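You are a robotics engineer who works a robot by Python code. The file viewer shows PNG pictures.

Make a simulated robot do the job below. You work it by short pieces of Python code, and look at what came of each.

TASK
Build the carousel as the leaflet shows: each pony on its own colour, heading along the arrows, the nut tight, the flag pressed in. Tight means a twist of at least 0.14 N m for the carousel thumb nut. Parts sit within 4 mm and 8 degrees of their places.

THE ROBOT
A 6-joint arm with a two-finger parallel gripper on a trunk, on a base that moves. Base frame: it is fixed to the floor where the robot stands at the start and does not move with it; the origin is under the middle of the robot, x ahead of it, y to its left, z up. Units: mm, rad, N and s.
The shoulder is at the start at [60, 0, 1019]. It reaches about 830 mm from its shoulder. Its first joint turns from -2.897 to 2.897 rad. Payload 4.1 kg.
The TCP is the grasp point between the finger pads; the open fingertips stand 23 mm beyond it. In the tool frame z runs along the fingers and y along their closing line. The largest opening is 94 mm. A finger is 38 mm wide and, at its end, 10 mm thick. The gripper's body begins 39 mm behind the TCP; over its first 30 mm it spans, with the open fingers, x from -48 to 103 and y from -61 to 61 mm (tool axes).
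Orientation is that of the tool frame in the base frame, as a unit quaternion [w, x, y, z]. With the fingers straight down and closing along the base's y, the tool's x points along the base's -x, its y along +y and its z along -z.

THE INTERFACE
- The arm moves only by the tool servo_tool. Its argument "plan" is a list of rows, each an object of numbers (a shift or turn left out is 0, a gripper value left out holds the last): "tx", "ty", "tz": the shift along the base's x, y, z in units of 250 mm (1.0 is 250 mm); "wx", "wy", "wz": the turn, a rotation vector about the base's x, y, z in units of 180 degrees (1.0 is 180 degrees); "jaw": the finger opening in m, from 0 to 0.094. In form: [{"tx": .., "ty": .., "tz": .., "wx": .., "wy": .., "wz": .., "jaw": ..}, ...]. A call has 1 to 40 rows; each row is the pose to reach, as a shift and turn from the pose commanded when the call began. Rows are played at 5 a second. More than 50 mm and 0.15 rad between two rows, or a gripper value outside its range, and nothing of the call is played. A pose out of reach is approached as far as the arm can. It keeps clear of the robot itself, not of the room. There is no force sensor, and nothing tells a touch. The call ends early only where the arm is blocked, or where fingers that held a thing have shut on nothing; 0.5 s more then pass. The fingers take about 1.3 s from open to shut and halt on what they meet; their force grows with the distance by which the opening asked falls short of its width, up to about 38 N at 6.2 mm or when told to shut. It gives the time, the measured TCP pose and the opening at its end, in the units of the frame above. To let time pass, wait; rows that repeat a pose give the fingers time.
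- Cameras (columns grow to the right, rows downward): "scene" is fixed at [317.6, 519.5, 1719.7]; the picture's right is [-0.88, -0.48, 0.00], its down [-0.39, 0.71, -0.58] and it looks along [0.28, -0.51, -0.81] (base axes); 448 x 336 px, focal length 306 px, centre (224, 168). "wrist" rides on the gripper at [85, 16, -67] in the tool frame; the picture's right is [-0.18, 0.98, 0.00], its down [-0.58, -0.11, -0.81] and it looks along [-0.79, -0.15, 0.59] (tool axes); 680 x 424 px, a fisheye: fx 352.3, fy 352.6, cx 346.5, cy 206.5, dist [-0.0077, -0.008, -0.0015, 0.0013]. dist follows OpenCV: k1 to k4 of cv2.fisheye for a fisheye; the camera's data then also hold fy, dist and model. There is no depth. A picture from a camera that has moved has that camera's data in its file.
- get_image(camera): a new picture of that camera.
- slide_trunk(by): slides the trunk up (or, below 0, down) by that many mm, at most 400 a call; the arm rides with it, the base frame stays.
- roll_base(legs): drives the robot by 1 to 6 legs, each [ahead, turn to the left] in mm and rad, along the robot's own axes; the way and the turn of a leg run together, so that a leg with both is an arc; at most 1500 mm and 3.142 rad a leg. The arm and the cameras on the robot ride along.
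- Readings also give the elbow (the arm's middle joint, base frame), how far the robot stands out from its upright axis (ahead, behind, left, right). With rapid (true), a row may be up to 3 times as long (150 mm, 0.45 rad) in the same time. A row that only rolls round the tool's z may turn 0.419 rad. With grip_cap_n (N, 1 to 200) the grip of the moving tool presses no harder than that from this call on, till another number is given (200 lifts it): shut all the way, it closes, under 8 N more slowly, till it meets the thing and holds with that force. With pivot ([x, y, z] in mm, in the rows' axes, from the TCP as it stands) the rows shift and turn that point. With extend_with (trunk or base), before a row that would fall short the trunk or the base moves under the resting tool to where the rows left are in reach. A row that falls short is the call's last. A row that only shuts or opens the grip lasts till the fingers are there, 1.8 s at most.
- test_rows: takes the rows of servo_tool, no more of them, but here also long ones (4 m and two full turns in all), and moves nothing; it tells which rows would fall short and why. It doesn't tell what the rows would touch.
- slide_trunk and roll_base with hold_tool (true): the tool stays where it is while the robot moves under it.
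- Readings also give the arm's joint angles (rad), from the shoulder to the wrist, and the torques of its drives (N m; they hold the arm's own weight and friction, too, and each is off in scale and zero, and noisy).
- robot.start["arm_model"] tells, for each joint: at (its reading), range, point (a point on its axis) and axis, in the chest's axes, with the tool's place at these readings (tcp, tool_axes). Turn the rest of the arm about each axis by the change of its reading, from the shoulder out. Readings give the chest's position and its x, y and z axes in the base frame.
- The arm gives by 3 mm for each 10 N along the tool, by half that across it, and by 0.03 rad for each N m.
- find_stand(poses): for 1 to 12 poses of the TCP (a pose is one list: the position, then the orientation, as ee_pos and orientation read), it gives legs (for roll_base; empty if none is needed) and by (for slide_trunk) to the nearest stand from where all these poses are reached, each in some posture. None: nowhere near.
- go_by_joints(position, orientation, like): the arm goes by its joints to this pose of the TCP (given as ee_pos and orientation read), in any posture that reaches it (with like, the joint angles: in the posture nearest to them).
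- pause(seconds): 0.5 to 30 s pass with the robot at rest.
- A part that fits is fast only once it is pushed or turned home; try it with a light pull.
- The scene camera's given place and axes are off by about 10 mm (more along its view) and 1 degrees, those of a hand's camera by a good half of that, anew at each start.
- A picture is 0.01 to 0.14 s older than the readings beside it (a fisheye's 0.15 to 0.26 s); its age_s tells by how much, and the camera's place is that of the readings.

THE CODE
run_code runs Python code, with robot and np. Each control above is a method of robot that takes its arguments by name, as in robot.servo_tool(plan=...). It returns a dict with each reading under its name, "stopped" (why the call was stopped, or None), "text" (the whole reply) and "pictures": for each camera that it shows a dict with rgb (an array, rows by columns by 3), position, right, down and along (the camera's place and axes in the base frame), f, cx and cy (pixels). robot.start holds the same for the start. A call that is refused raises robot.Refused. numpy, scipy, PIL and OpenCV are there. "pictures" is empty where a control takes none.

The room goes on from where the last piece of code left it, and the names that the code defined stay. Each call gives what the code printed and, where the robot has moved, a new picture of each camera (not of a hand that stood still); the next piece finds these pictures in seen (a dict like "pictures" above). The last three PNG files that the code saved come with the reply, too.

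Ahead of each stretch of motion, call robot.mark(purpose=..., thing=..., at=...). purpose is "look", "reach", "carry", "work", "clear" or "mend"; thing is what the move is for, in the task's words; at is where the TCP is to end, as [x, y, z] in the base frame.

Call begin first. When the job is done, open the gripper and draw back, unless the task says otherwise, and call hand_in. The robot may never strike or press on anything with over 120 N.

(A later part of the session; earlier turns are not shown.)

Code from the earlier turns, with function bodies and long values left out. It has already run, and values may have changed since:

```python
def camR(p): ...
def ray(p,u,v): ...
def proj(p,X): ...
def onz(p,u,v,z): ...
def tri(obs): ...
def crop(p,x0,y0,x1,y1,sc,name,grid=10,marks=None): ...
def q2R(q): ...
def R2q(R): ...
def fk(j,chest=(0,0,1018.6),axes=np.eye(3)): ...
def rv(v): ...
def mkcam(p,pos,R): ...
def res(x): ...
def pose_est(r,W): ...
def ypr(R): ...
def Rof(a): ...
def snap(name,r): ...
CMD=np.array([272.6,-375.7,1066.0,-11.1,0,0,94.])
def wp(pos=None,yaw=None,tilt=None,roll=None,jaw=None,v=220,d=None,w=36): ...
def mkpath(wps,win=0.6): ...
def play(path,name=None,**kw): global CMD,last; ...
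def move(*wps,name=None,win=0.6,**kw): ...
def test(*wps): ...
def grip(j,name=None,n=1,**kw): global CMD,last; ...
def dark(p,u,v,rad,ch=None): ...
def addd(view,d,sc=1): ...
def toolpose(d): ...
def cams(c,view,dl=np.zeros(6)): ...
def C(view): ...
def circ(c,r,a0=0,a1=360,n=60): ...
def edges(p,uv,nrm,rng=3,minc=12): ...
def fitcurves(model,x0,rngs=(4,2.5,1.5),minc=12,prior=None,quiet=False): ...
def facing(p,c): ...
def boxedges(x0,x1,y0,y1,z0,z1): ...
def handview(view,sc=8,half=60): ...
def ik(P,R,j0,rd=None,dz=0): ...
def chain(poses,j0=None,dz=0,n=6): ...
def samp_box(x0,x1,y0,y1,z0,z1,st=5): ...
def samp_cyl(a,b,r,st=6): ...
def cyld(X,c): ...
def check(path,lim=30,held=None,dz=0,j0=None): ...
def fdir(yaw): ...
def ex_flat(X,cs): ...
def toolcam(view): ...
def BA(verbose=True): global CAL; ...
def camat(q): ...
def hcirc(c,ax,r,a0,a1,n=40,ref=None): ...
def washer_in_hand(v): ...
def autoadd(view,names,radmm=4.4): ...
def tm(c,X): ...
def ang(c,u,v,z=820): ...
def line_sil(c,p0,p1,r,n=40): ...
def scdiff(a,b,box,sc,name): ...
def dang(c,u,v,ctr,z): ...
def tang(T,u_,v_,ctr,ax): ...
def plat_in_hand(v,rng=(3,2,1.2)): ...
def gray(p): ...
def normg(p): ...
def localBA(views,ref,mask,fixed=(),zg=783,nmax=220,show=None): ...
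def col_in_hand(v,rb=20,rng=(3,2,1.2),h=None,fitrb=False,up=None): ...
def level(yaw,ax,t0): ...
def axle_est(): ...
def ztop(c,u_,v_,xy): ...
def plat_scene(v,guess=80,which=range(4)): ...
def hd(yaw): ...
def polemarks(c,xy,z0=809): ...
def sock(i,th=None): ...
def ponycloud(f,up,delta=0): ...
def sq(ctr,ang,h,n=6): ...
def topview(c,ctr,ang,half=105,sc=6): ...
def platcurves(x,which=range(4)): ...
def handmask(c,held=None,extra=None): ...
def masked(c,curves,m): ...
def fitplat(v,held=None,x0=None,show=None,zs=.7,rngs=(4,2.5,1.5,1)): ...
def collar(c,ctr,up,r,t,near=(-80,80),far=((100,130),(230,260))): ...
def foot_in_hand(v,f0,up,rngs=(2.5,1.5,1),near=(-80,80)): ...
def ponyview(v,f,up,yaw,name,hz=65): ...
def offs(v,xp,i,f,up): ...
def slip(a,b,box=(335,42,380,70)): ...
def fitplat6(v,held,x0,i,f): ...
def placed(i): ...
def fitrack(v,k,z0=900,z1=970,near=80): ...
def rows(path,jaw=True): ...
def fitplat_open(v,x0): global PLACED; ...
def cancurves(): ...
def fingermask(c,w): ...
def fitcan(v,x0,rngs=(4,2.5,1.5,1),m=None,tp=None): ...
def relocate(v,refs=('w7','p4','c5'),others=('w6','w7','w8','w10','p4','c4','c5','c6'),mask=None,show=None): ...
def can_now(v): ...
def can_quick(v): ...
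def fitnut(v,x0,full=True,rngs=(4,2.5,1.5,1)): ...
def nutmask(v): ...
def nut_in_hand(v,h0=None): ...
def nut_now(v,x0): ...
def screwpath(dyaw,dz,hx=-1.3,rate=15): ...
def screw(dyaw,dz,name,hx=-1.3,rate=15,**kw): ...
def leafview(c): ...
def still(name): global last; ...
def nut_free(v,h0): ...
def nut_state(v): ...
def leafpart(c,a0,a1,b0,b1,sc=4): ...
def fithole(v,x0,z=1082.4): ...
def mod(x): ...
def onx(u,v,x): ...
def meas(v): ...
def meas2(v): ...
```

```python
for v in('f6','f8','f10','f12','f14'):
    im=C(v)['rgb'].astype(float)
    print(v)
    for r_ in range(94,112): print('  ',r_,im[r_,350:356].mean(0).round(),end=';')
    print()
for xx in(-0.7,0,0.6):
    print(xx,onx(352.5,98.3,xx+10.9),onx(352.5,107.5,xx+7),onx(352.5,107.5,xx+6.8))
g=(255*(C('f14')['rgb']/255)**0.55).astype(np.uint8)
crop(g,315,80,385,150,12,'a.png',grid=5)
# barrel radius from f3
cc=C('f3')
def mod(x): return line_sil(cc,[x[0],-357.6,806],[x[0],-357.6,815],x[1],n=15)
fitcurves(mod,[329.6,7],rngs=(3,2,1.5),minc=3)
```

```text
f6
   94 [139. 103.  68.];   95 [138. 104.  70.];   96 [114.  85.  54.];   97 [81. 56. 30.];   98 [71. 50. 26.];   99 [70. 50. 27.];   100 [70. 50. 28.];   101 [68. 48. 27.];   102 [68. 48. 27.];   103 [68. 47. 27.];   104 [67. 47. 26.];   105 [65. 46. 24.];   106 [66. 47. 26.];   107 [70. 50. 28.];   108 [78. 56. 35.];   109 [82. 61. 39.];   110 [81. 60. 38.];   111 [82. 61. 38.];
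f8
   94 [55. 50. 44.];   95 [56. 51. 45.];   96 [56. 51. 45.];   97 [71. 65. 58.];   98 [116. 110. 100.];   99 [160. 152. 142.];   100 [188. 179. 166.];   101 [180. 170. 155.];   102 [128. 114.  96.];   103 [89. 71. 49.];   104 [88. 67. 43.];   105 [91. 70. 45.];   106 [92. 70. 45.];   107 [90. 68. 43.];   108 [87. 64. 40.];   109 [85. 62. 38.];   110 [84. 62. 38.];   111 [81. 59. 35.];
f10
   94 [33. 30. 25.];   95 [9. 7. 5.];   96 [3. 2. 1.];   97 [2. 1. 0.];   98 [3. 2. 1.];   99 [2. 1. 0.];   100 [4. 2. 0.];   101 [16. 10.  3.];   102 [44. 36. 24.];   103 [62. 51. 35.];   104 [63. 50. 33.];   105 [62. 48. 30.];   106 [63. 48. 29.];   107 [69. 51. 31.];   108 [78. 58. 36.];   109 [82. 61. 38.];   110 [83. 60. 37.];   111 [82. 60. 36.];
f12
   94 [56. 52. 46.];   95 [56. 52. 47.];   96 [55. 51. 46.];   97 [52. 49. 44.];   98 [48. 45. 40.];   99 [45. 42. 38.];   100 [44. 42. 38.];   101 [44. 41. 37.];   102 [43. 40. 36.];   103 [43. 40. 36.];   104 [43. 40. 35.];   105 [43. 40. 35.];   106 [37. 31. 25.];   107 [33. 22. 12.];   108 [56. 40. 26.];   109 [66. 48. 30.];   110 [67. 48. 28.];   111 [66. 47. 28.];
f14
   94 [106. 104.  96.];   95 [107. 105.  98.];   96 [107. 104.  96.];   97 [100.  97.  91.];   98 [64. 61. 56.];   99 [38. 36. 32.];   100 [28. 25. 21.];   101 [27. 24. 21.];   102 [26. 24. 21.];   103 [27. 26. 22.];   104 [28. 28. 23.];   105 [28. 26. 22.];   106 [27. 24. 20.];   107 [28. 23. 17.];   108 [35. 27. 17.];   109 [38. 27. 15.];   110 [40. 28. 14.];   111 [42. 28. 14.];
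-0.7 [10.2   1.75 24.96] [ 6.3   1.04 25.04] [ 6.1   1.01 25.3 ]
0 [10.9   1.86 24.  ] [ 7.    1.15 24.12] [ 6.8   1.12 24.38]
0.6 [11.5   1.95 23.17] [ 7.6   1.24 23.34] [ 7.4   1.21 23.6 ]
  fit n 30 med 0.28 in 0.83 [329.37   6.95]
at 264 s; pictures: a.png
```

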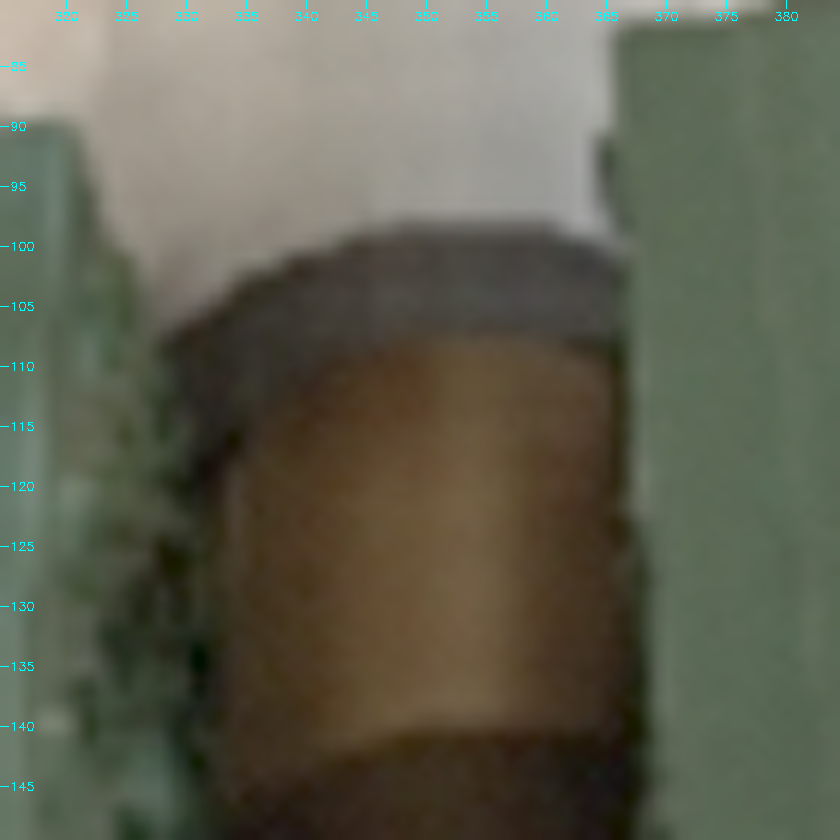

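```python
move(wp([547.0,277.3,1108.7],v=20),name='f15',win=0.4)
still('f16')
o,Ht=meas2('f16')
def edge(v):
    im=C(v)['rgb'].astype(float); print(v,[(r_,int(im[r_,350:356].mean())) for r_ in range(90,112)])
edge('f14');edge('f16')
```

```text
f15 stopped None width 12.3 clock 265.0
 cmd [ 547.   277.3 1108.7  -13.    -0.     0.     0. ]
 ee  [ 546.3  275.9 1107.4] [-13.1  -0.    0. ]
 fk  [ 546.46  276.29 1108.7 ] [-13.08  -0.08   0.03]
 cam [ 546.32  276.19 1108.  ] [-13.04   0.01   0.05]
 j [-0.789, 0.571, 0.0, 1.412, 0.002, 1.159, 0.822] tq [1.81, -18.63, -0.51, -7.88, -0.42, 0.29, 0.21] chest [55.2, -4.9, 1144.3]
f16 stopped None width 12.3 clock 265.5
 cmd [ 547.   277.3 1108.7  -13.    -0.     0.     0. ]
 ee  [ 546.3  275.8 1107.4] [-13.1  -0.    0. ]
 fk  [ 547.34  275.63 1108.86] [-13.2   -0.     0.11]
 cam [ 546.31  276.2  1107.98] [-13.04  -0.     0.06]
 j [-0.787, 0.571, 0.0, 1.412, 0.002, 1.157, 0.822] tq [1.28, -18.18, -0.5, -7.7, -0.5, 0.15, 0.19] chest [55.2, -4.9, 1144.5]
  fit n 353 med 0.3 in 0.87 [ 546.47  275.66 1052.02   76.73    0.11   -0.02]
    f16 top [ 546.47  275.66 1052.02] bottom [546.48 275.74 981.92] holes at 76.73 in tool [ 0.41 -0.28 56.37] [  -0.01    0.01 -100.  ]
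hole (by canopy) in tool [-0.62 -0.15 25.57]
f14 [(90, 105), (91, 103), (92, 102), (93, 101), (94, 102), (95, 103), (96, 102), (97, 96), (98, 60), (99, 35), (100, 24), (101, 24), (102, 23), (103, 24), (104, 26), (105, 25), (106, 23), (107, 22), (108, 26), (109, 27), (110, 27), (111, 28)]
f16 [(90, 114), (91, 112), (92, 110), (93, 110), (94, 112), (95, 112), (96, 112), (97, 105), (98, 66), (99, 39), (100, 28), (101, 26), (102, 26), (103, 27), (104, 29), (105, 28), (106, 26), (107, 26), (108, 29), (109, 30), (110, 31), (111, 32)]
at 266 s; pictures: scene, wrist, a.png
```

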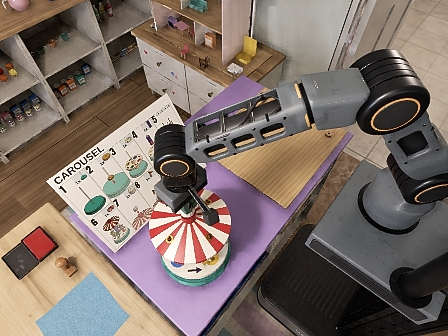

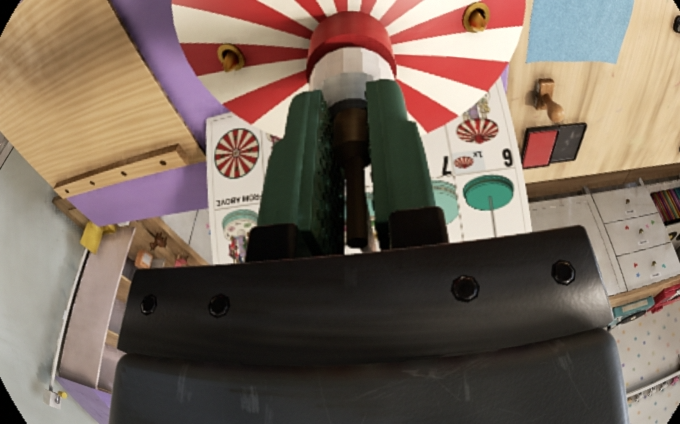

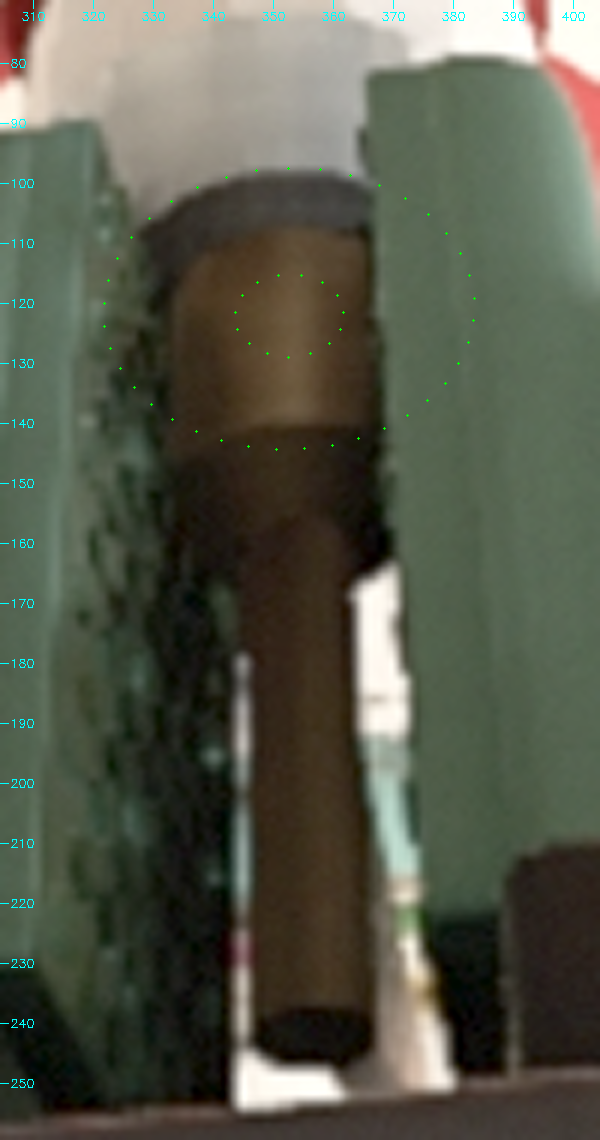

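```python
move(wp([546.9,277.4,1110.0],v=10),name='f17',win=0.2)
still('f18')
o,Ht=meas2('f18')
edge('f16');edge('f18')
```

```text
f17 stopped None width 12.3 clock 266.0
 cmd [ 546.9  277.4 1110.   -13.    -0.     0.     0. ]
 ee  [ 546.3  275.9 1107.4] [-13.1  -0.    0. ]
 fk  [ 547.37  276.16 1109.32] [-13.16   0.06   0.04]
 cam [ 546.28  276.28 1108.01] [-13.05   0.    -0.03]
 j [-0.789, 0.571, 0.0, 1.41, 0.0, 1.159, 0.824] tq [0.42, -20.03, -0.08, -8.75, -0.17, 0.22, 0.18] chest [55.4, -5.0, 1144.4]
f18 stopped None width 12.3 clock 266.5
 cmd [ 546.9  277.4 1110.   -13.    -0.     0.     0. ]
 ee  [ 547.3  276.9 1111.1] [-13.1   -0.11  -0.01]
 fk  [ 547.23  275.9  1111.07] [-13.17  -0.1   -0.12]
 cam [ 546.1   277.19 1111.72] [-13.1    0.02   0.04]
 j [-0.789, 0.571, 0.0, 1.405, 0.0, 1.168, 0.824] tq [0.16, -17.51, -0.06, -7.11, -0.09, 0.32, 0.22] chest [55.4, -5.1, 1144.5]
  fit n 354 med 0.3 in 0.88 [ 546.28  276.3  1052.43   76.77   -0.01    0.14]
    f18 top [ 546.28  276.3  1052.43] bottom [546.18 276.29 982.33] holes at 76.77 in tool [ 0.64 -0.18 58.78] [  -0.01   -0.05 -100.  ]
hole (by canopy) in tool [-0.36 -0.11 27.98]
f16 [(90, 114), (91, 112), (92, 110), (93, 110), (94, 112), (95, 112), (96, 112), (97, 105), (98, 66), (99, 39), (100, 28), (101, 26), (102, 26), (103, 27), (104, 29), (105, 28), (106, 26), (107, 26), (108, 29), (109, 30), (110, 31), (111, 32)]
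f18 [(90, 116), (91, 116), (92, 109), (93, 85), (94, 45), (95, 39), (96, 41), (97, 42), (98, 43), (99, 41), (100, 39), (101, 39), (102, 38), (103, 38), (104, 38), (105, 37), (106, 36), (107, 38), (108, 44), (109, 46), (110, 47), (111, 46)]
at 267 s; pictures: scene, wrist, a.png
```

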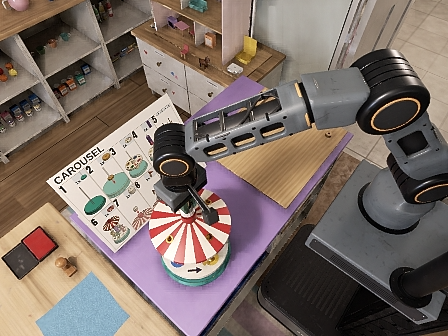

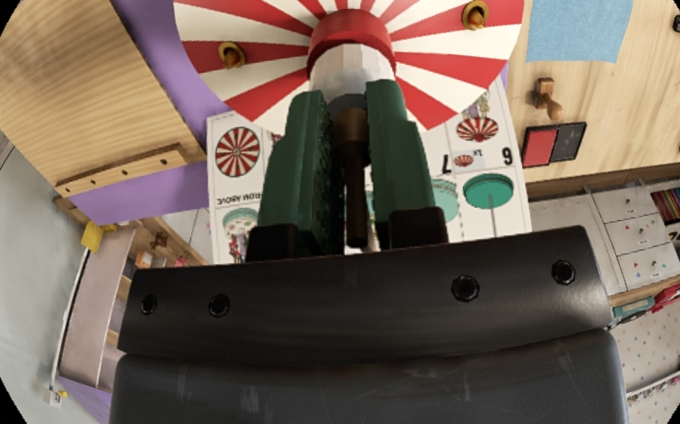

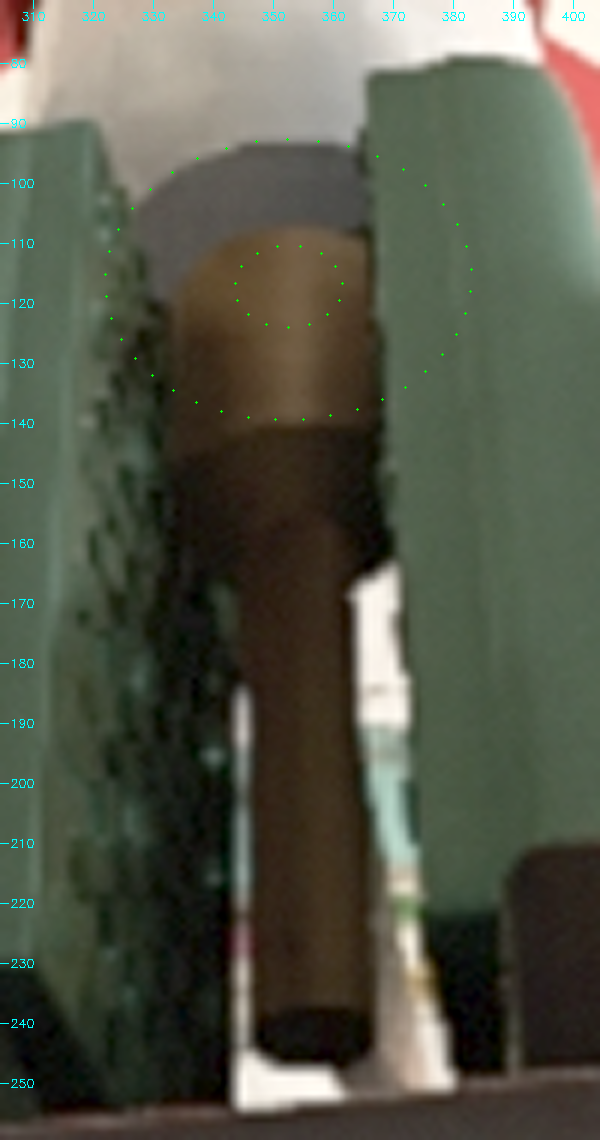

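```python
robot.mark(purpose='mend',thing='flag',at=[547,277,1123])
move(wp([546.9,277.4,1123.0],v=30),name='f19',win=0.4)
still('f20')
o,H=meas('f20')
```

```text
f19 stopped None width 12.3 clock 267.7
 cmd [ 546.9  277.4 1123.   -13.    -0.     0.     0. ]
 ee  [ 546.8  276.7 1122.4] [-13.1   -0.11  -0.01]
 fk  [ 547.74  276.42 1123.74] [-13.15   0.02   0.01]
 cam [ 546.7   276.02 1122.54] [-13.13  -0.04  -0.01]
 j [-0.789, 0.56, 0.0, 1.384, 0.0, 1.197, 0.824] tq [-0.64, -17.11, -0.82, -6.75, -0.07, 0.28, 0.22] chest [55.3, -5.2, 1144.5]
f20 stopped None width 12.3 clock 268.2
 cmd [ 546.9  277.4 1123.   -13.    -0.     0.     0. ]
 ee  [ 546.8  276.7 1122.2] [-13.1   -0.11  -0.01]
 fk  [ 547.78  276.47 1123.7 ] [-13.16   0.03   0.01]
 cam [ 546.79  276.   1122.34] [-13.13  -0.04  -0.01]
 j [-0.789, 0.56, 0.0, 1.384, 0.0, 1.197, 0.824] tq [0.07, -16.41, -0.28, -6.46, -0.06, 0.19, 0.21] chest [55.3, -5.1, 1144.5]
  fit n 340 med 0.3 in 0.88 [ 546.67  275.63 1052.32   76.71    0.03    0.06]
    f20 top [ 546.67  275.63 1052.32] bottom [546.63 275.65 982.22] holes at 76.71 in tool [ 0.48 -0.94 70.81] [  -0.02   -0.02 -100.  ]
  fit n 25 med 0.16 in 0.96 [547.57 275.49   3.12]
hole [ 547.57  275.49 1083.12] in tool [-0.41 -0.87 40.01]
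at 268 s; pictures: scene, wrist, a.png
```

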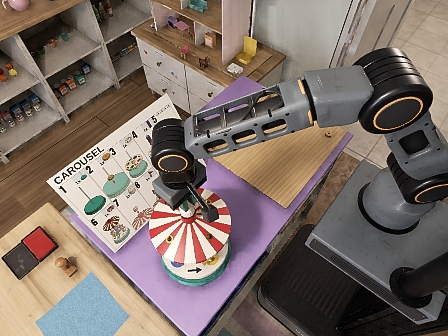

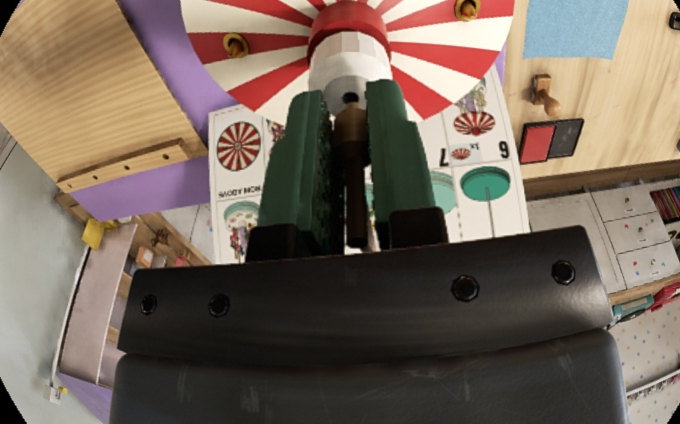

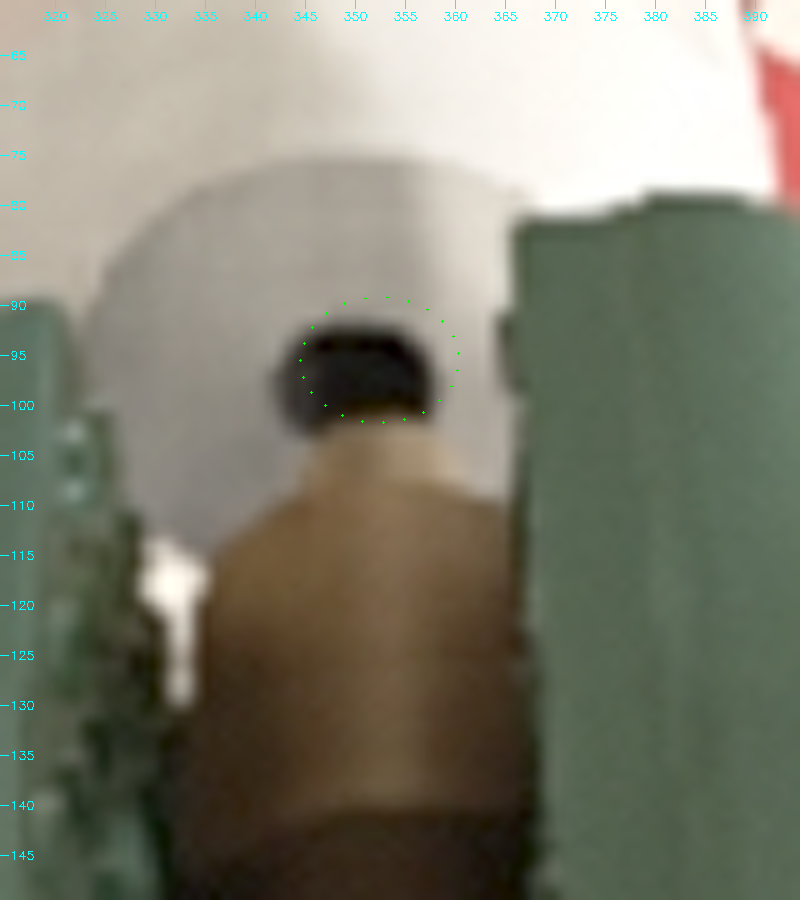

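```python
robot.mark(purpose='work',thing='flag',at=[547,277,1107])
r=move(wp([546.75,277.0,1111.0],v=28),name='f21',win=0.4)
if r['joint torques'][1]<-15.3:
    move(wp([546.8,277.2,1098.5],v=16),name='f22',win=0.4)
still('f23')
o,Ht=meas2('f23')
edge('f14');edge('f23')
```

```text
f21 stopped None width 12.3 clock 269.6
 cmd [ 546.75  277.   1111.    -13.     -0.      0.      0.  ]
 ee  [ 547.2  276.7 1109.9] [-13.1   -0.11  -0.01]
 fk  [ 546.62  276.05 1110.55] [-13.09  -0.17  -0.04]
 cam [ 545.73  276.2  1110.09] [-13.18   0.     0.05]
 j [-0.789, 0.571, 0.0, 1.407, 0.002, 1.166, 0.822] tq [-0.31, -16.37, -0.63, -6.8, -0.1, 0.17, 0.21] chest [55.2, -5.2, 1144.5]
f22 stopped None width 12.3 clock 270.9
 cmd [ 546.8  277.2 1098.5  -13.    -0.     0.     0. ]
 ee  [ 546.5  276.7 1107.4] [-13.21   0.33   0.15]
 fk  [ 546.31  276.86 1107.95] [-13.16   0.27   0.27]
 cam [ 547.06  275.15 1109.34] [-13.02   0.34   0.24]
 j [-0.789, 0.574, 0.0, 1.41, 0.0, 1.152, 0.824] tq [-0.12, -8.92, -0.21, -1.37, 0.05, 0.12, 0.22] chest [53.4, -5.0, 1143.8]
f23 stopped None width 12.3 clock 271.4
 cmd [ 546.8  277.2 1098.5  -13.    -0.     0.     0. ]
 ee  [ 546.5  276.7 1107.4] [-13.21   0.33   0.15]
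 fk  [ 546.07  276.7  1108.72] [-13.16   0.26   0.27]
 cam [ 547.06  275.16 1109.33] [-13.01   0.33   0.24]
 j [-0.789, 0.572, 0.0, 1.41, 0.0, 1.154, 0.824] tq [0.29, -8.68, -0.38, -1.23, 0.07, 0.06, 0.19] chest [53.4, -5.0, 1143.6]
  fit n 347 med 0.28 in 0.9 [ 546.21  276.34 1052.27   76.72    0.09    0.03]
    f23 top [ 546.21  276.34 1052.27] bottom [546.19 276.4  982.17] holes at 76.72 in tool [ 0.42 -0.31 56.3 ] [  -0.56    0.33 -100.  ]
hole (by canopy) in tool [-0.78 -0.09 25.51]
f14 [(90, 105), (91, 103), (92, 102), (93, 101), (94, 102), (95, 103), (96, 102), (97, 96), (98, 60), (99, 35), (100, 24), (101, 24), (102, 23), (103, 24), (104, 26), (105, 25), (106, 23), (107, 22), (108, 26), (109, 27), (110, 27), (111, 28)]
f23 [(90, 110), (91, 108), (92, 106), (93, 106), (94, 107), (95, 107), (96, 106), (97, 99), (98, 63), (99, 37), (100, 26), (101, 25), (102, 25), (103, 26), (104, 28), (105, 27), (106, 25), (107, 24), (108, 26), (109, 28), (110, 29), (111, 29)]
at 271 s; pictures: scene, wrist, a.png
```

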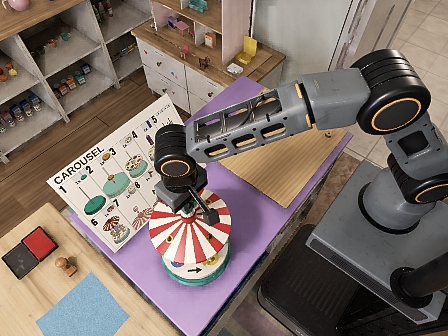

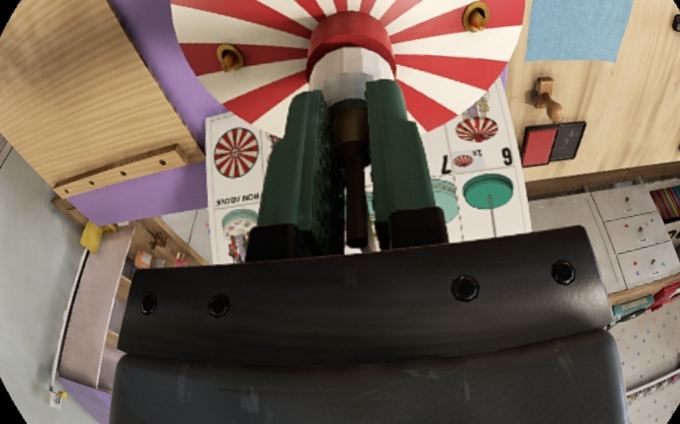

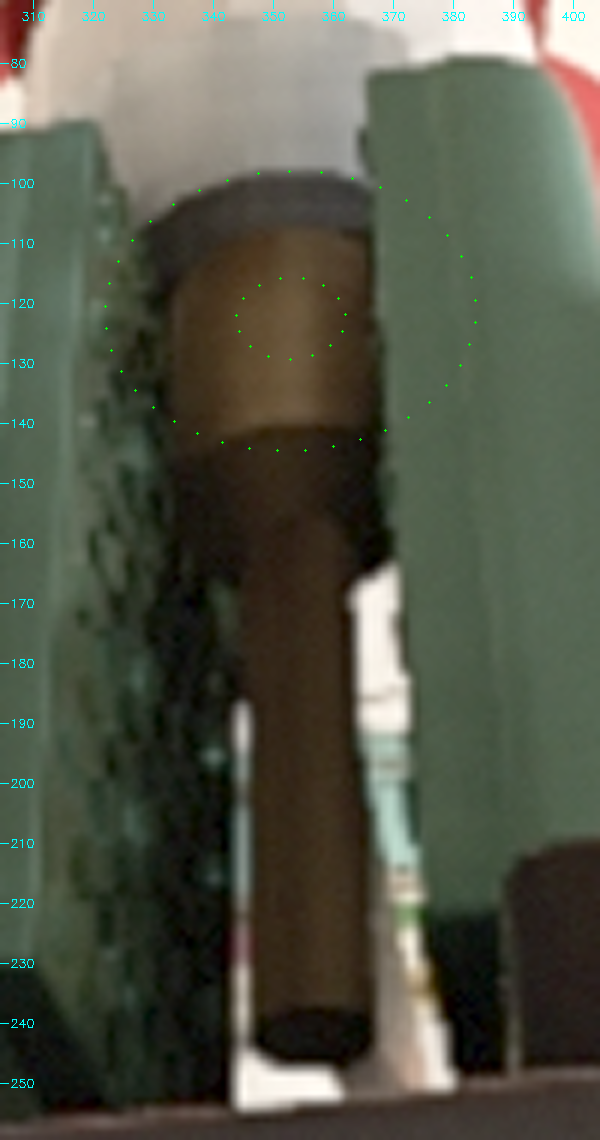

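```python
def pull():
    T_=np.array([robot.get_image(camera='wrist').get('joint torques',last['joint torques']) for _ in range(6)]); t=T_.mean(0)
    f=0.5*((-17.0-t[1])/0.5+(-6.6-t[3])/0.33); print('tq',t.round(2),'sd',T_.std(0).round(2),'pull N %.1f'%f); return f
r=move(wp([546.8,277.2,1107.6],v=20),name='f24',win=0.4)
still('f25')
pull()
o,Ht=meas2('f25')
edge('f23');edge('f25')
```

```text
f24 stopped None width 12.3 clock 272.5
 cmd [ 546.8  277.2 1107.6  -13.    -0.     0.     0. ]
 ee  [ 546.7  276.8 1107.5] [-13.1    0.1    0.13]
 fk  [ 546.5   276.73 1109.02] [-13.14   0.15   0.14]
 cam [ 545.95  275.83 1108.03] [-13.11   0.16   0.02]
 j [-0.789, 0.571, 0.0, 1.41, 0.0, 1.157, 0.824] tq [-0.21, -15.44, -0.13, -5.99, -0.11, 0.16, 0.19] chest [54.3, -4.8, 1143.9]
f25 stopped None width 12.3 clock 273.0
 cmd [ 546.8  277.2 1107.6  -13.    -0.     0.     0. ]
 ee  [ 546.7  276.8 1107.5] [-13.1  -0.    0. ]
 fk  [ 546.54  276.54 1108.73] [-13.16   0.11   0.1 ]
 cam [ 545.93  275.82 1108.02] [-13.11   0.15   0.01]
 j [-0.789, 0.572, 0.0, 1.41, 0.0, 1.157, 0.824] tq [0.33, -15.15, -0.41, -5.54, -0.17, 0.27, 0.17] chest [54.3, -4.8, 1144.1]
tq [  0.33 -15.15  -0.41  -5.54  -0.17   0.27   0.17] sd [0. 0. 0. 0. 0. 0. 0.] pull N -3.5
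  fit n 345 med 0.29 in 0.91 [ 546.12  276.27 1052.05   76.75    0.16    0.04]
    f25 top [ 546.12  276.27 1052.05] bottom [546.1  276.38 981.95] holes at 76.75 in tool [ 0.37 -0.3  56.29] [  -0.24   -0.05 -100.  ]
hole (by canopy) in tool [-0.71 -0.18 25.5 ]
f23 [(90, 110), (91, 108), (92, 106), (93, 106), (94, 107), (95, 107), (96, 106), (97, 99), (98, 63), (99, 37), (100, 26), (101, 25), (102, 25), (103, 26), (104, 28), (105, 27), (106, 25), (107, 24), (108, 26), (109, 28), (110, 29), (111, 29)]
f25 [(90, 111), (91, 109), (92, 107), (93, 107), (94, 109), (95, 109), (96, 108), (97, 102), (98, 64), (99, 38), (100, 26), (101, 25), (102, 25), (103, 26), (104, 28), (105, 27), (106, 26), (107, 24), (108, 27), (109, 29), (110, 29), (111, 30)]
at 273 s; pictures: scene, wrist, a.png
```

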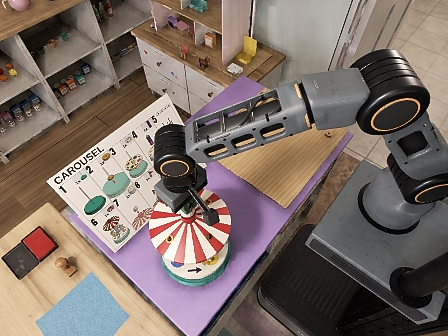

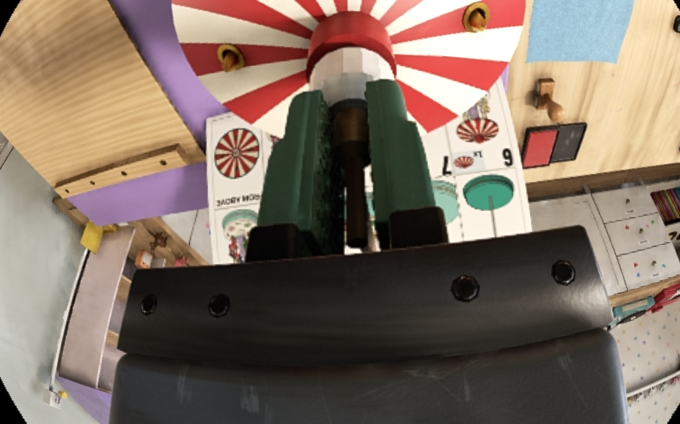

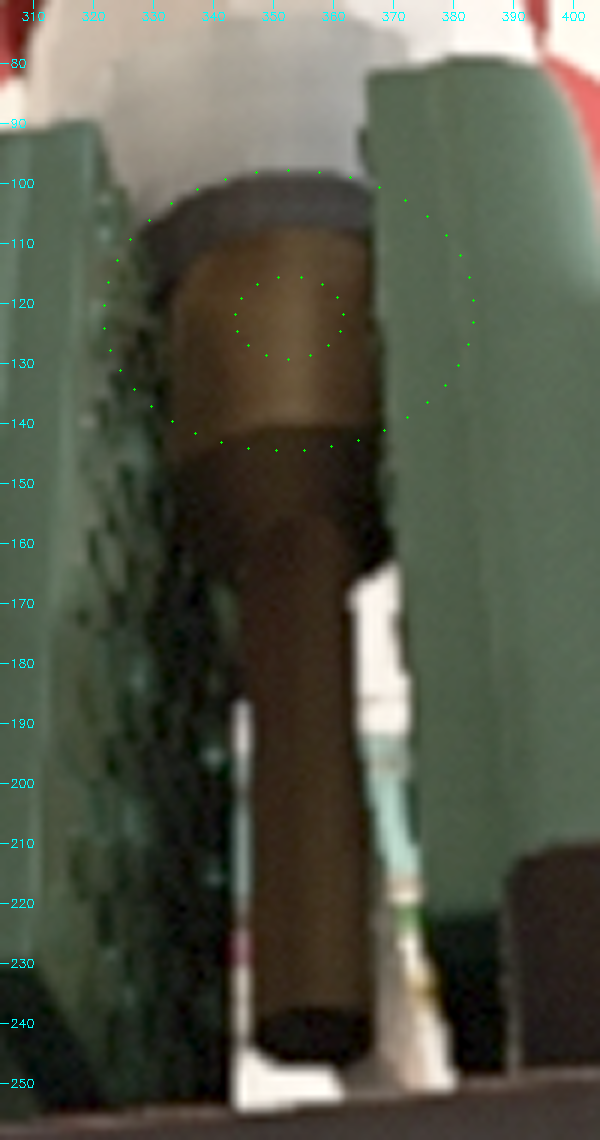

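```python
def pl(r):
    t=r['joint torques']; return 0.5*((-17.0-t[1])/0.5+(-6.6-t[3])/0.33)
f=-3.2
for i in range(4):
    dz=float(np.clip((2.2-f)/5,0.35,0.9))
    r=move(wp(d=[0,0,dz],v=10),win=0.15); f=pl(r); print(CMD[2],r['ee_pos'],r['joint torques'],round(f,1))
    if f>1.6: break
still('f26'); print(pl(last))
o,Ht=meas2('f26')
edge('f25');edge('f26')
```

```text
1108.4999999999998 [546.7, 276.8, 1107.5] [-0.27, -17.09, -0.17, -6.03, -0.09, 0.13, 0.22] -0.8
1109.0947272727274 [546.7, 276.8, 1107.5] [-0.01, -16.54, -0.3, -6.69, 0.02, 0.21, 0.25] -0.3
1109.5994545454546 [546.7, 276.8, 1107.5] [-0.26, -19.91, -0.23, -8.66, -0.01, 0.23, 0.21] 6.0
f26 stopped None width 12.3 clock 275.2
 cmd [ 546.8  277.2 1109.6  -13.    -0.     0.     0. ]
 ee  [ 546.2  277.  1110.4] [-13.09  -0.11  -0.01]
 fk  [ 546.43  276.9  1110.67] [-13.2   -0.1    0.04]
 cam [ 545.33  276.18 1110.54] [-13.09  -0.04   0.  ]
 j [-0.789, 0.571, 0.0, 1.405, 0.002, 1.166, 0.824] tq [0.22, -16.3, -0.2, -6.4, -0.05, 0.27, 0.2] chest [54.6, -4.7, 1144.1]
-1.0030303030303012
  fit n 346 med 0.3 in 0.9 [ 545.76  276.43 1051.74   76.71    0.07    0.18]
    f26 top [ 545.76  276.43 1051.74] bottom [545.63 276.48 981.64] holes at 76.71 in tool [ 0.23 -0.44 58.86] [  -0.04    0.01 -100.  ]
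hole (by canopy) in tool [-0.76 -0.34 28.05]
f25 [(90, 111), (91, 109), (92, 107), (93, 107), (94, 109), (95, 109), (96, 108), (97, 102), (98, 64), (99, 38), (100, 26), (101, 25), (102, 25), (103, 26), (104, 28), (105, 27), (106, 26), (107, 24), (108, 27), (109, 29), (110, 29), (111, 30)]
f26 [(90, 115), (91, 115), (92, 113), (93, 99), (94, 70), (95, 49), (96, 41), (97, 40), (98, 42), (99, 40), (100, 39), (101, 39), (102, 39), (103, 39), (104, 38), (105, 36), (106, 37), (107, 39), (108, 47), (109, 50), (110, 50), (111, 49)]
at 275 s; pictures: scene, wrist, a.png
```

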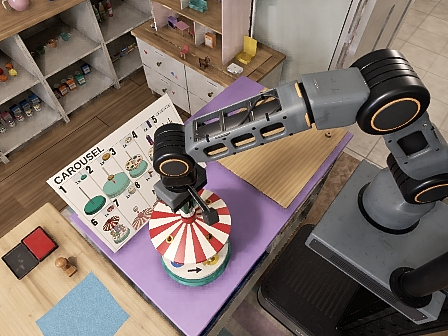

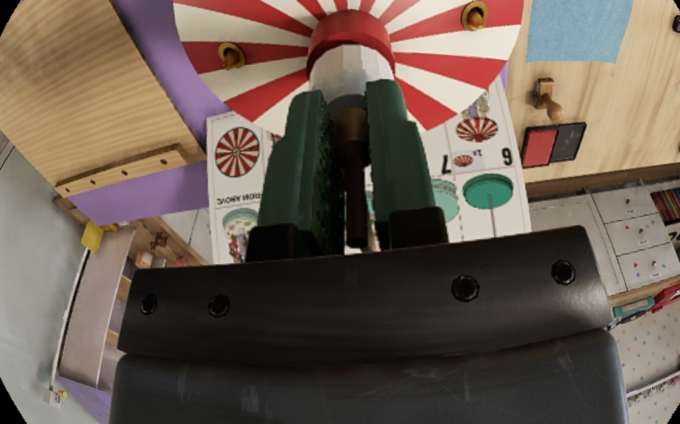

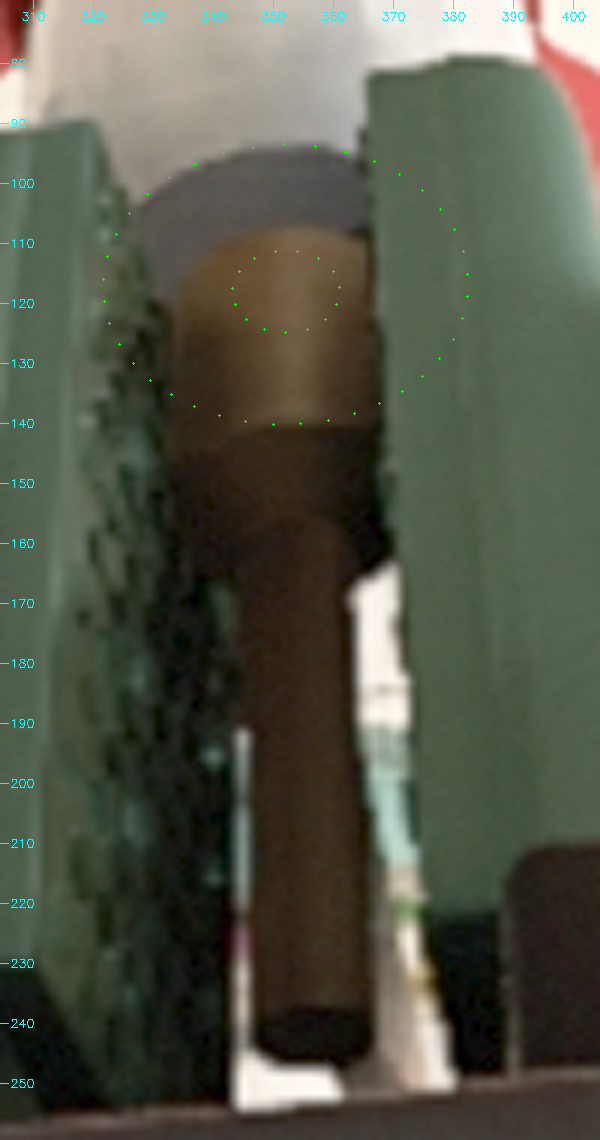

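```python
robot.mark(purpose='mend',thing='flag',at=[547,277,1123])
move(wp([546.8,277.2,1123.5],v=30),name='f27',win=0.4)
still('f28')
o,H=meas('f28')
```

```text
f27 stopped None width 12.3 clock 276.5
 cmd [ 546.8  277.2 1123.5  -13.    -0.     0.     0. ]
 ee  [ 547.3  276.2 1123.5] [-13.09  -0.11  -0.01]
 fk  [ 546.98  276.87 1123.3 ] [-13.04   0.03   0.01]
 cam [ 546.75  275.03 1122.8 ] [-13.13   0.     0.01]
 j [-0.789, 0.56, 0.0, 1.384, 0.0, 1.197, 0.822] tq [0.0, -17.07, -0.36, -7.23, -0.11, 0.33, 0.19] chest [54.5, -4.7, 1144.1]
f28 stopped None width 12.3 clock 277.0
 cmd [ 546.8  277.2 1123.5  -13.    -0.     0.     0. ]
 ee  [ 547.4  276.1 1123.4] [-13.09  -0.11  -0.01]
 fk  [ 546.98  276.87 1123.34] [-13.04   0.02   0.01]
 cam [ 546.86  275.03 1122.7 ] [-13.13   0.     0.02]
 j [-0.789, 0.56, 0.0, 1.384, 0.0, 1.197, 0.822] tq [0.09, -16.86, -0.28, -6.58, -0.05, 0.22, 0.18] chest [54.5, -4.7, 1144.1]
  fit n 337 med 0.26 in 0.93 [ 546.05  276.08 1052.33   76.8     0.13    0.19]
    f28 top [ 546.05  276.08 1052.33] bottom [545.91 276.17 982.23] holes at 76.80 in tool [ 0.89 -0.5  70.9 ] [  -0.19   -0.07 -100.  ]
  fit n 25 med 0.13 in 1.0 [546.94 276.02   3.18]
hole [ 546.94  276.02 1083.13] in tool [ 0.01 -0.35 40.1 ]
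at 277 s; pictures: scene, wrist, a.png
```

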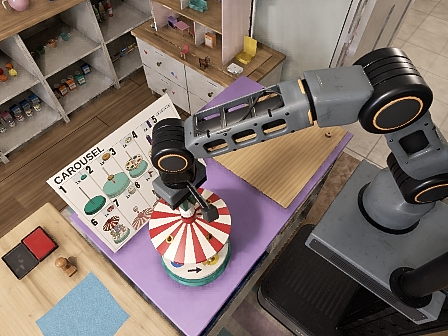

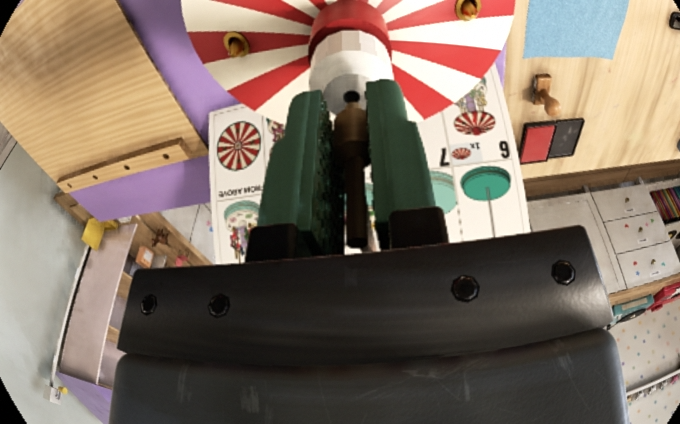

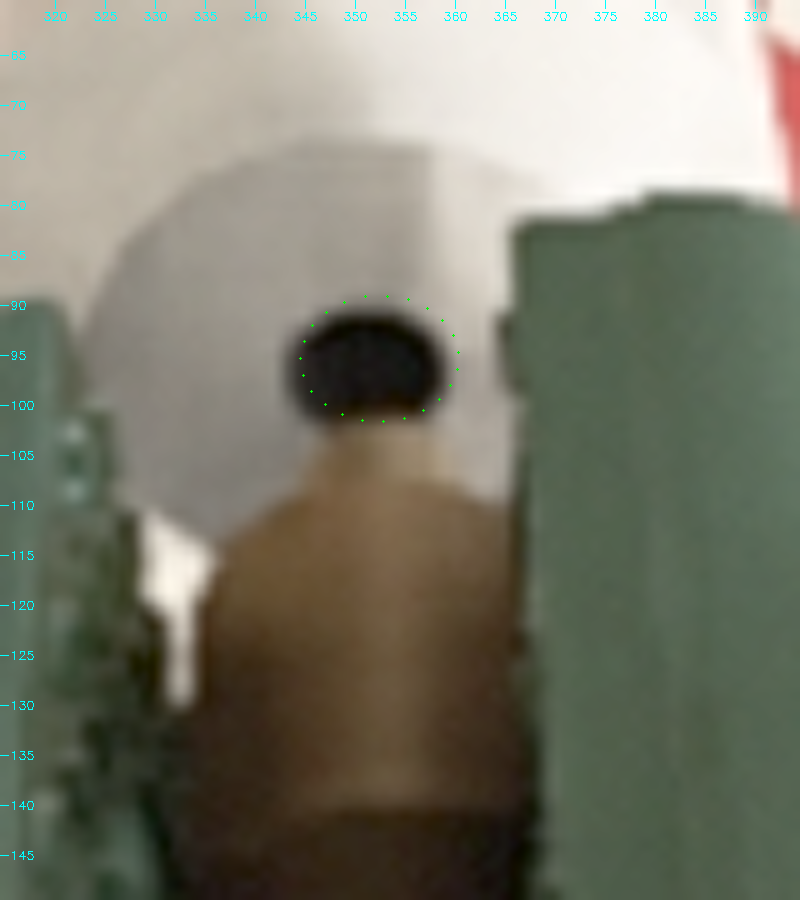

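```python
robot.mark(purpose='work',thing='flag',at=[547,277,1107])
r=move(wp([546.6,277.1,1111.0],v=28),name='f29',win=0.4)
if r['joint torques'][1]<-15.3:
    move(wp([546.8,277.2,1095.0],v=18),name='f30',win=0.4)
still('f31')
o,Ht=meas2('f31')
edge('f23');edge('f31'); print(pl(last))
```

```text
f29 stopped None width 12.3 clock 278.2
 cmd [ 546.6  277.1 1111.   -13.    -0.     0.     0. ]
 ee  [ 546.7  277.6 1110.8] [-13.09  -0.11  -0.01]
 fk  [ 546.39  276.47 1110.07] [-13.04  -0.02  -0.03]
 cam [ 547.57  276.15 1109.86] [-13.17   0.04   0.  ]
 j [-0.789, 0.571, 0.0, 1.407, 0.0, 1.164, 0.822] tq [-0.41, -16.84, -0.73, -6.33, -0.05, 0.16, 0.17] chest [54.5, -4.7, 1144.1]
f30 stopped None width 12.4 clock 279.8
 cmd [ 546.8  277.2 1095.   -13.    -0.     0.     0. ]
 ee  [ 545.2  275.8 1107.7] [-13.1    0.4    0.51]
 fk  [ 546.19  276.46 1108.29] [-13.16   0.4    0.42]
 cam [ 546.12  275.67 1107.3 ] [-13.06   0.4    0.32]
 j [-0.789, 0.574, 0.0, 1.412, 0.0, 1.147, 0.824] tq [-0.14, -3.96, -0.59, 1.7, -0.07, 0.01, 0.2] chest [53.0, -5.6, 1144.5]
f31 stopped None width 12.3 clock 280.3
 cmd [ 546.8  277.2 1095.   -13.    -0.     0.     0. ]
 ee  [ 545.2  275.8 1107.6] [-13.21   0.4    0.51]
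 fk  [ 546.23  276.51 1108.05] [-13.16   0.4    0.41]
 cam [ 546.13  275.74 1107.23] [-13.07   0.41   0.31]
 j [-0.789, 0.574, 0.0, 1.412, 0.0, 1.147, 0.824] tq [-0.08, -3.92, -0.26, 1.21, 0.07, 0.08, 0.18] chest [53.0, -5.5, 1144.3]
  fit n 346 med 0.29 in 0.84 [ 545.77  276.2  1052.23   76.76    0.19    0.06]
    f31 top [ 545.77  276.2  1052.23] bottom [545.73 276.34 982.13] holes at 76.76 in tool [ 0.62 -0.47 55.56] [  -0.81    0.54 -100.  ]
hole (by canopy) in tool [-0.63 -0.15 24.77]
f23 [(90, 110), (91, 108), (92, 106), (93, 106), (94, 107), (95, 107), (96, 106), (97, 99), (98, 63), (99, 37), (100, 26), (101, 25), (102, 25), (103, 26), (104, 28), (105, 27), (106, 25), (107, 24), (108, 26), (109, 28), (110, 29), (111, 29)]
f31 [(90, 111), (91, 107), (92, 103), (93, 100), (94, 98), (95, 97), (96, 95), (97, 93), (98, 92), (99, 60), (100, 23), (101, 16), (102, 18), (103, 18), (104, 19), (105, 19), (106, 19), (107, 18), (108, 20), (109, 25), (110, 30), (111, 30)]
-24.913333333333334
at 280 s; pictures: scene, wrist, a.png
```

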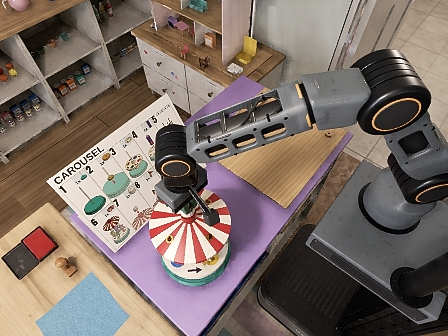

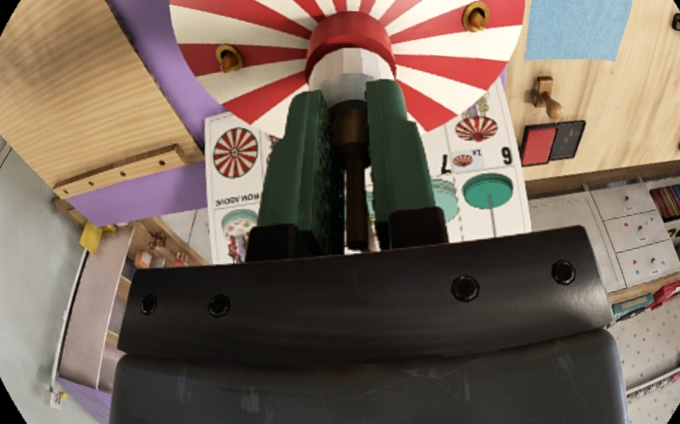

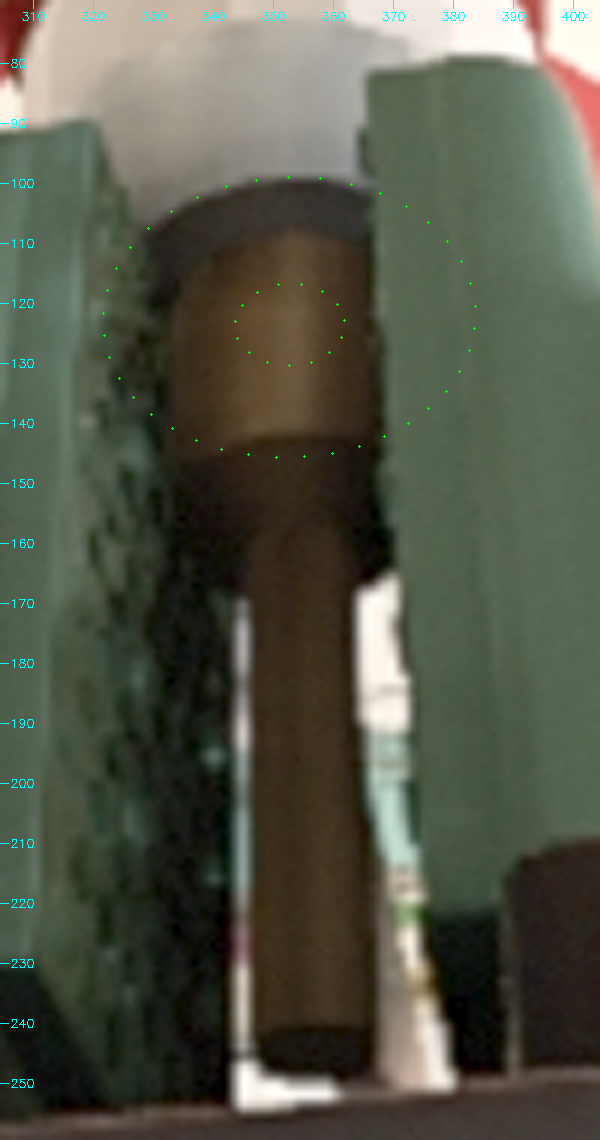

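```python
r=move(wp([546.8,277.2,1105.3],v=22),name='f32',win=0.4); print(pl(r))
r=grip(0,name='f33',n=3,grip_cap_n=3); print(pl(r))
o,Ht=meas2('f33'); edge('f31');edge('f33')
```

```text
f32 stopped None width 12.3 clock 281.4
 cmd [ 546.8  277.2 1105.3  -13.    -0.     0.     0. ]
 ee  [ 545.4  275.9 1107.7] [-12.97   0.23   0.03]
 fk  [ 546.66  276.01 1107.83] [-13.11   0.23   0.08]
 cam [ 546.23  276.53 1107.08] [-13.09   0.21   0.11]
 j [-0.789, 0.572, 0.0, 1.412, -0.002, 1.154, 0.824] tq [-0.22, -15.65, -0.37, -5.13, 0.0, 0.18, 0.25] chest [54.3, -5.1, 1143.8]
-3.5772727272727263
f33 stopped None width 13.2 clock 282.4
 cmd [ 546.8  277.2 1105.3  -13.    -0.     0.     0. ]
 ee  [ 545.4  276.  1107.6] [-13.1  -0.    0. ]
 fk  [ 546.31  277.06 1108.33] [-13.11   0.11  -0.05]
 cam [ 547.32  275.67 1107.89] [-13.09   0.17  -0.14]
 j [-0.791, 0.574, 0.0, 1.408, -0.002, 1.159, 0.826] tq [0.04, -14.53, -0.3, -6.03, -0.01, 0.17, 0.18] chest [54.4, -5.0, 1144.1]
-3.333636363636363
  fit n 337 med 0.3 in 0.88 [ 545.84  276.3  1052.51   76.75   -0.17    0.56]
    f33 top [ 545.84  276.3  1052.51] bottom [545.45 276.18 982.41] holes at 76.75 in tool [ 0.51 -0.32 55.58] [  -0.67    0.19 -100.  ]
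hole (by canopy) in tool [-0.57 -0.26 24.79]
f31 [(90, 111), (91, 107), (92, 103), (93, 100), (94, 98), (95, 97), (96, 95), (97, 93), (98, 92), (99, 60), (100, 23), (101, 16), (102, 18), (103, 18), (104, 19), (105, 19), (106, 19), (107, 18), (108, 20), (109, 25), (110, 30), (111, 30)]
f33 [(90, 110), (91, 108), (92, 105), (93, 101), (94, 98), (95, 97), (96, 95), (97, 95), (98, 94), (99, 60), (100, 23), (101, 15), (102, 17), (103, 17), (104, 17), (105, 18), (106, 17), (107, 17), (108, 19), (109, 24), (110, 29), (111, 30)]
at 282 s; pictures: scene, wrist, a.png
```

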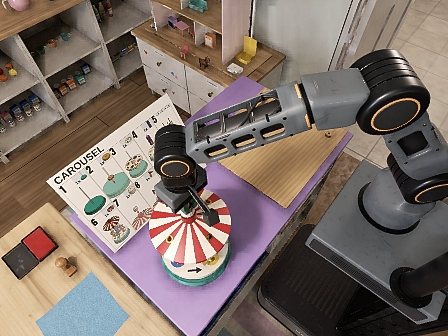

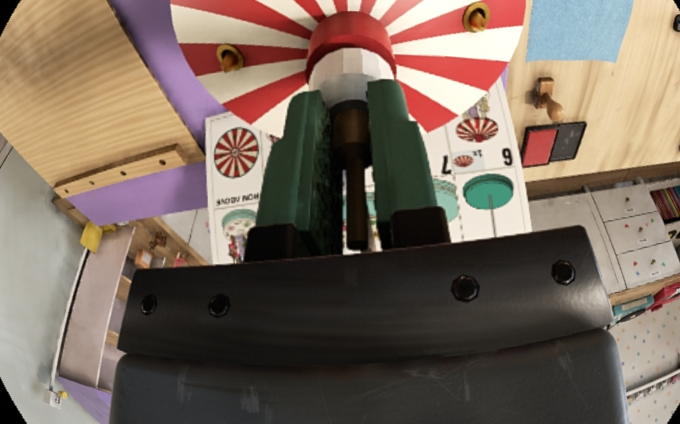

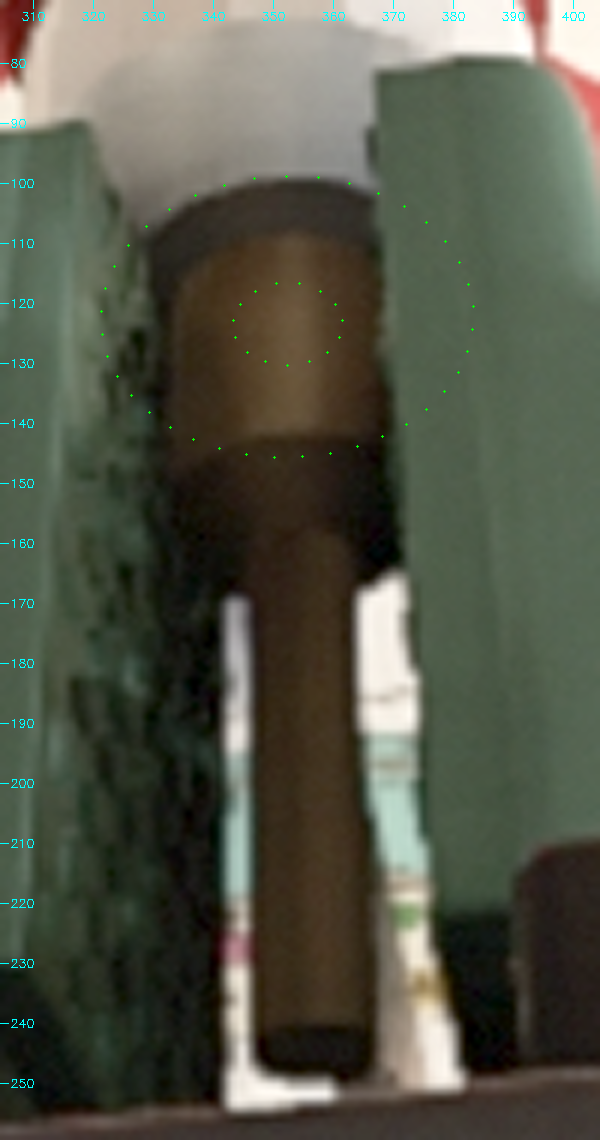

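```python
r=grip(0,name='f34',n=2,grip_cap_n=1); print(pl(r))
o,Ht=meas2('f34'); edge('f33');edge('f34')
```

```text
f34 stopped None width 13.3 clock 282.9
 cmd [ 546.8  277.2 1105.3  -13.    -0.     0.     0. ]
 ee  [ 545.3  276.  1107.5] [-13.1    0.13  -0.1 ]
 fk  [ 546.06  276.7  1107.08] [-13.09   0.15  -0.08]
 cam [ 547.27  275.62 1107.83] [-13.09   0.28  -0.06]
 j [-0.791, 0.574, 0.0, 1.412, -0.003, 1.155, 0.826] tq [-0.26, -15.58, -0.51, -5.2, -0.08, 0.05, 0.18] chest [54.4, -5.0, 1144.1]
-3.54121212121212
  fit n 342 med 0.28 in 0.87 [ 545.89  276.12 1051.79   76.75    0.07   -0.08]
    f34 top [ 545.89  276.12 1051.79] bottom [545.94 276.16 981.69] holes at 76.75 in tool [ 0.38 -0.2  55.52] [  -0.25   -0.23 -100.  ]
hole (by canopy) in tool [-0.75 -0.15 24.72]
f33 [(90, 110), (91, 108), (92, 105), (93, 101), (94, 98), (95, 97), (96, 95), (97, 95), (98, 94), (99, 60), (100, 23), (101, 15), (102, 17), (103, 17), (104, 17), (105, 18), (106, 17), (107, 17), (108, 19), (109, 24), (110, 29), (111, 30)]
f34 [(90, 108), (91, 106), (92, 103), (93, 99), (94, 98), (95, 97), (96, 95), (97, 95), (98, 93), (99, 67), (100, 36), (101, 19), (102, 16), (103, 17), (104, 17), (105, 17), (106, 17), (107, 17), (108, 17), (109, 22), (110, 27), (111, 29)]
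at 283 s; pictures: scene, wrist, a.png
```

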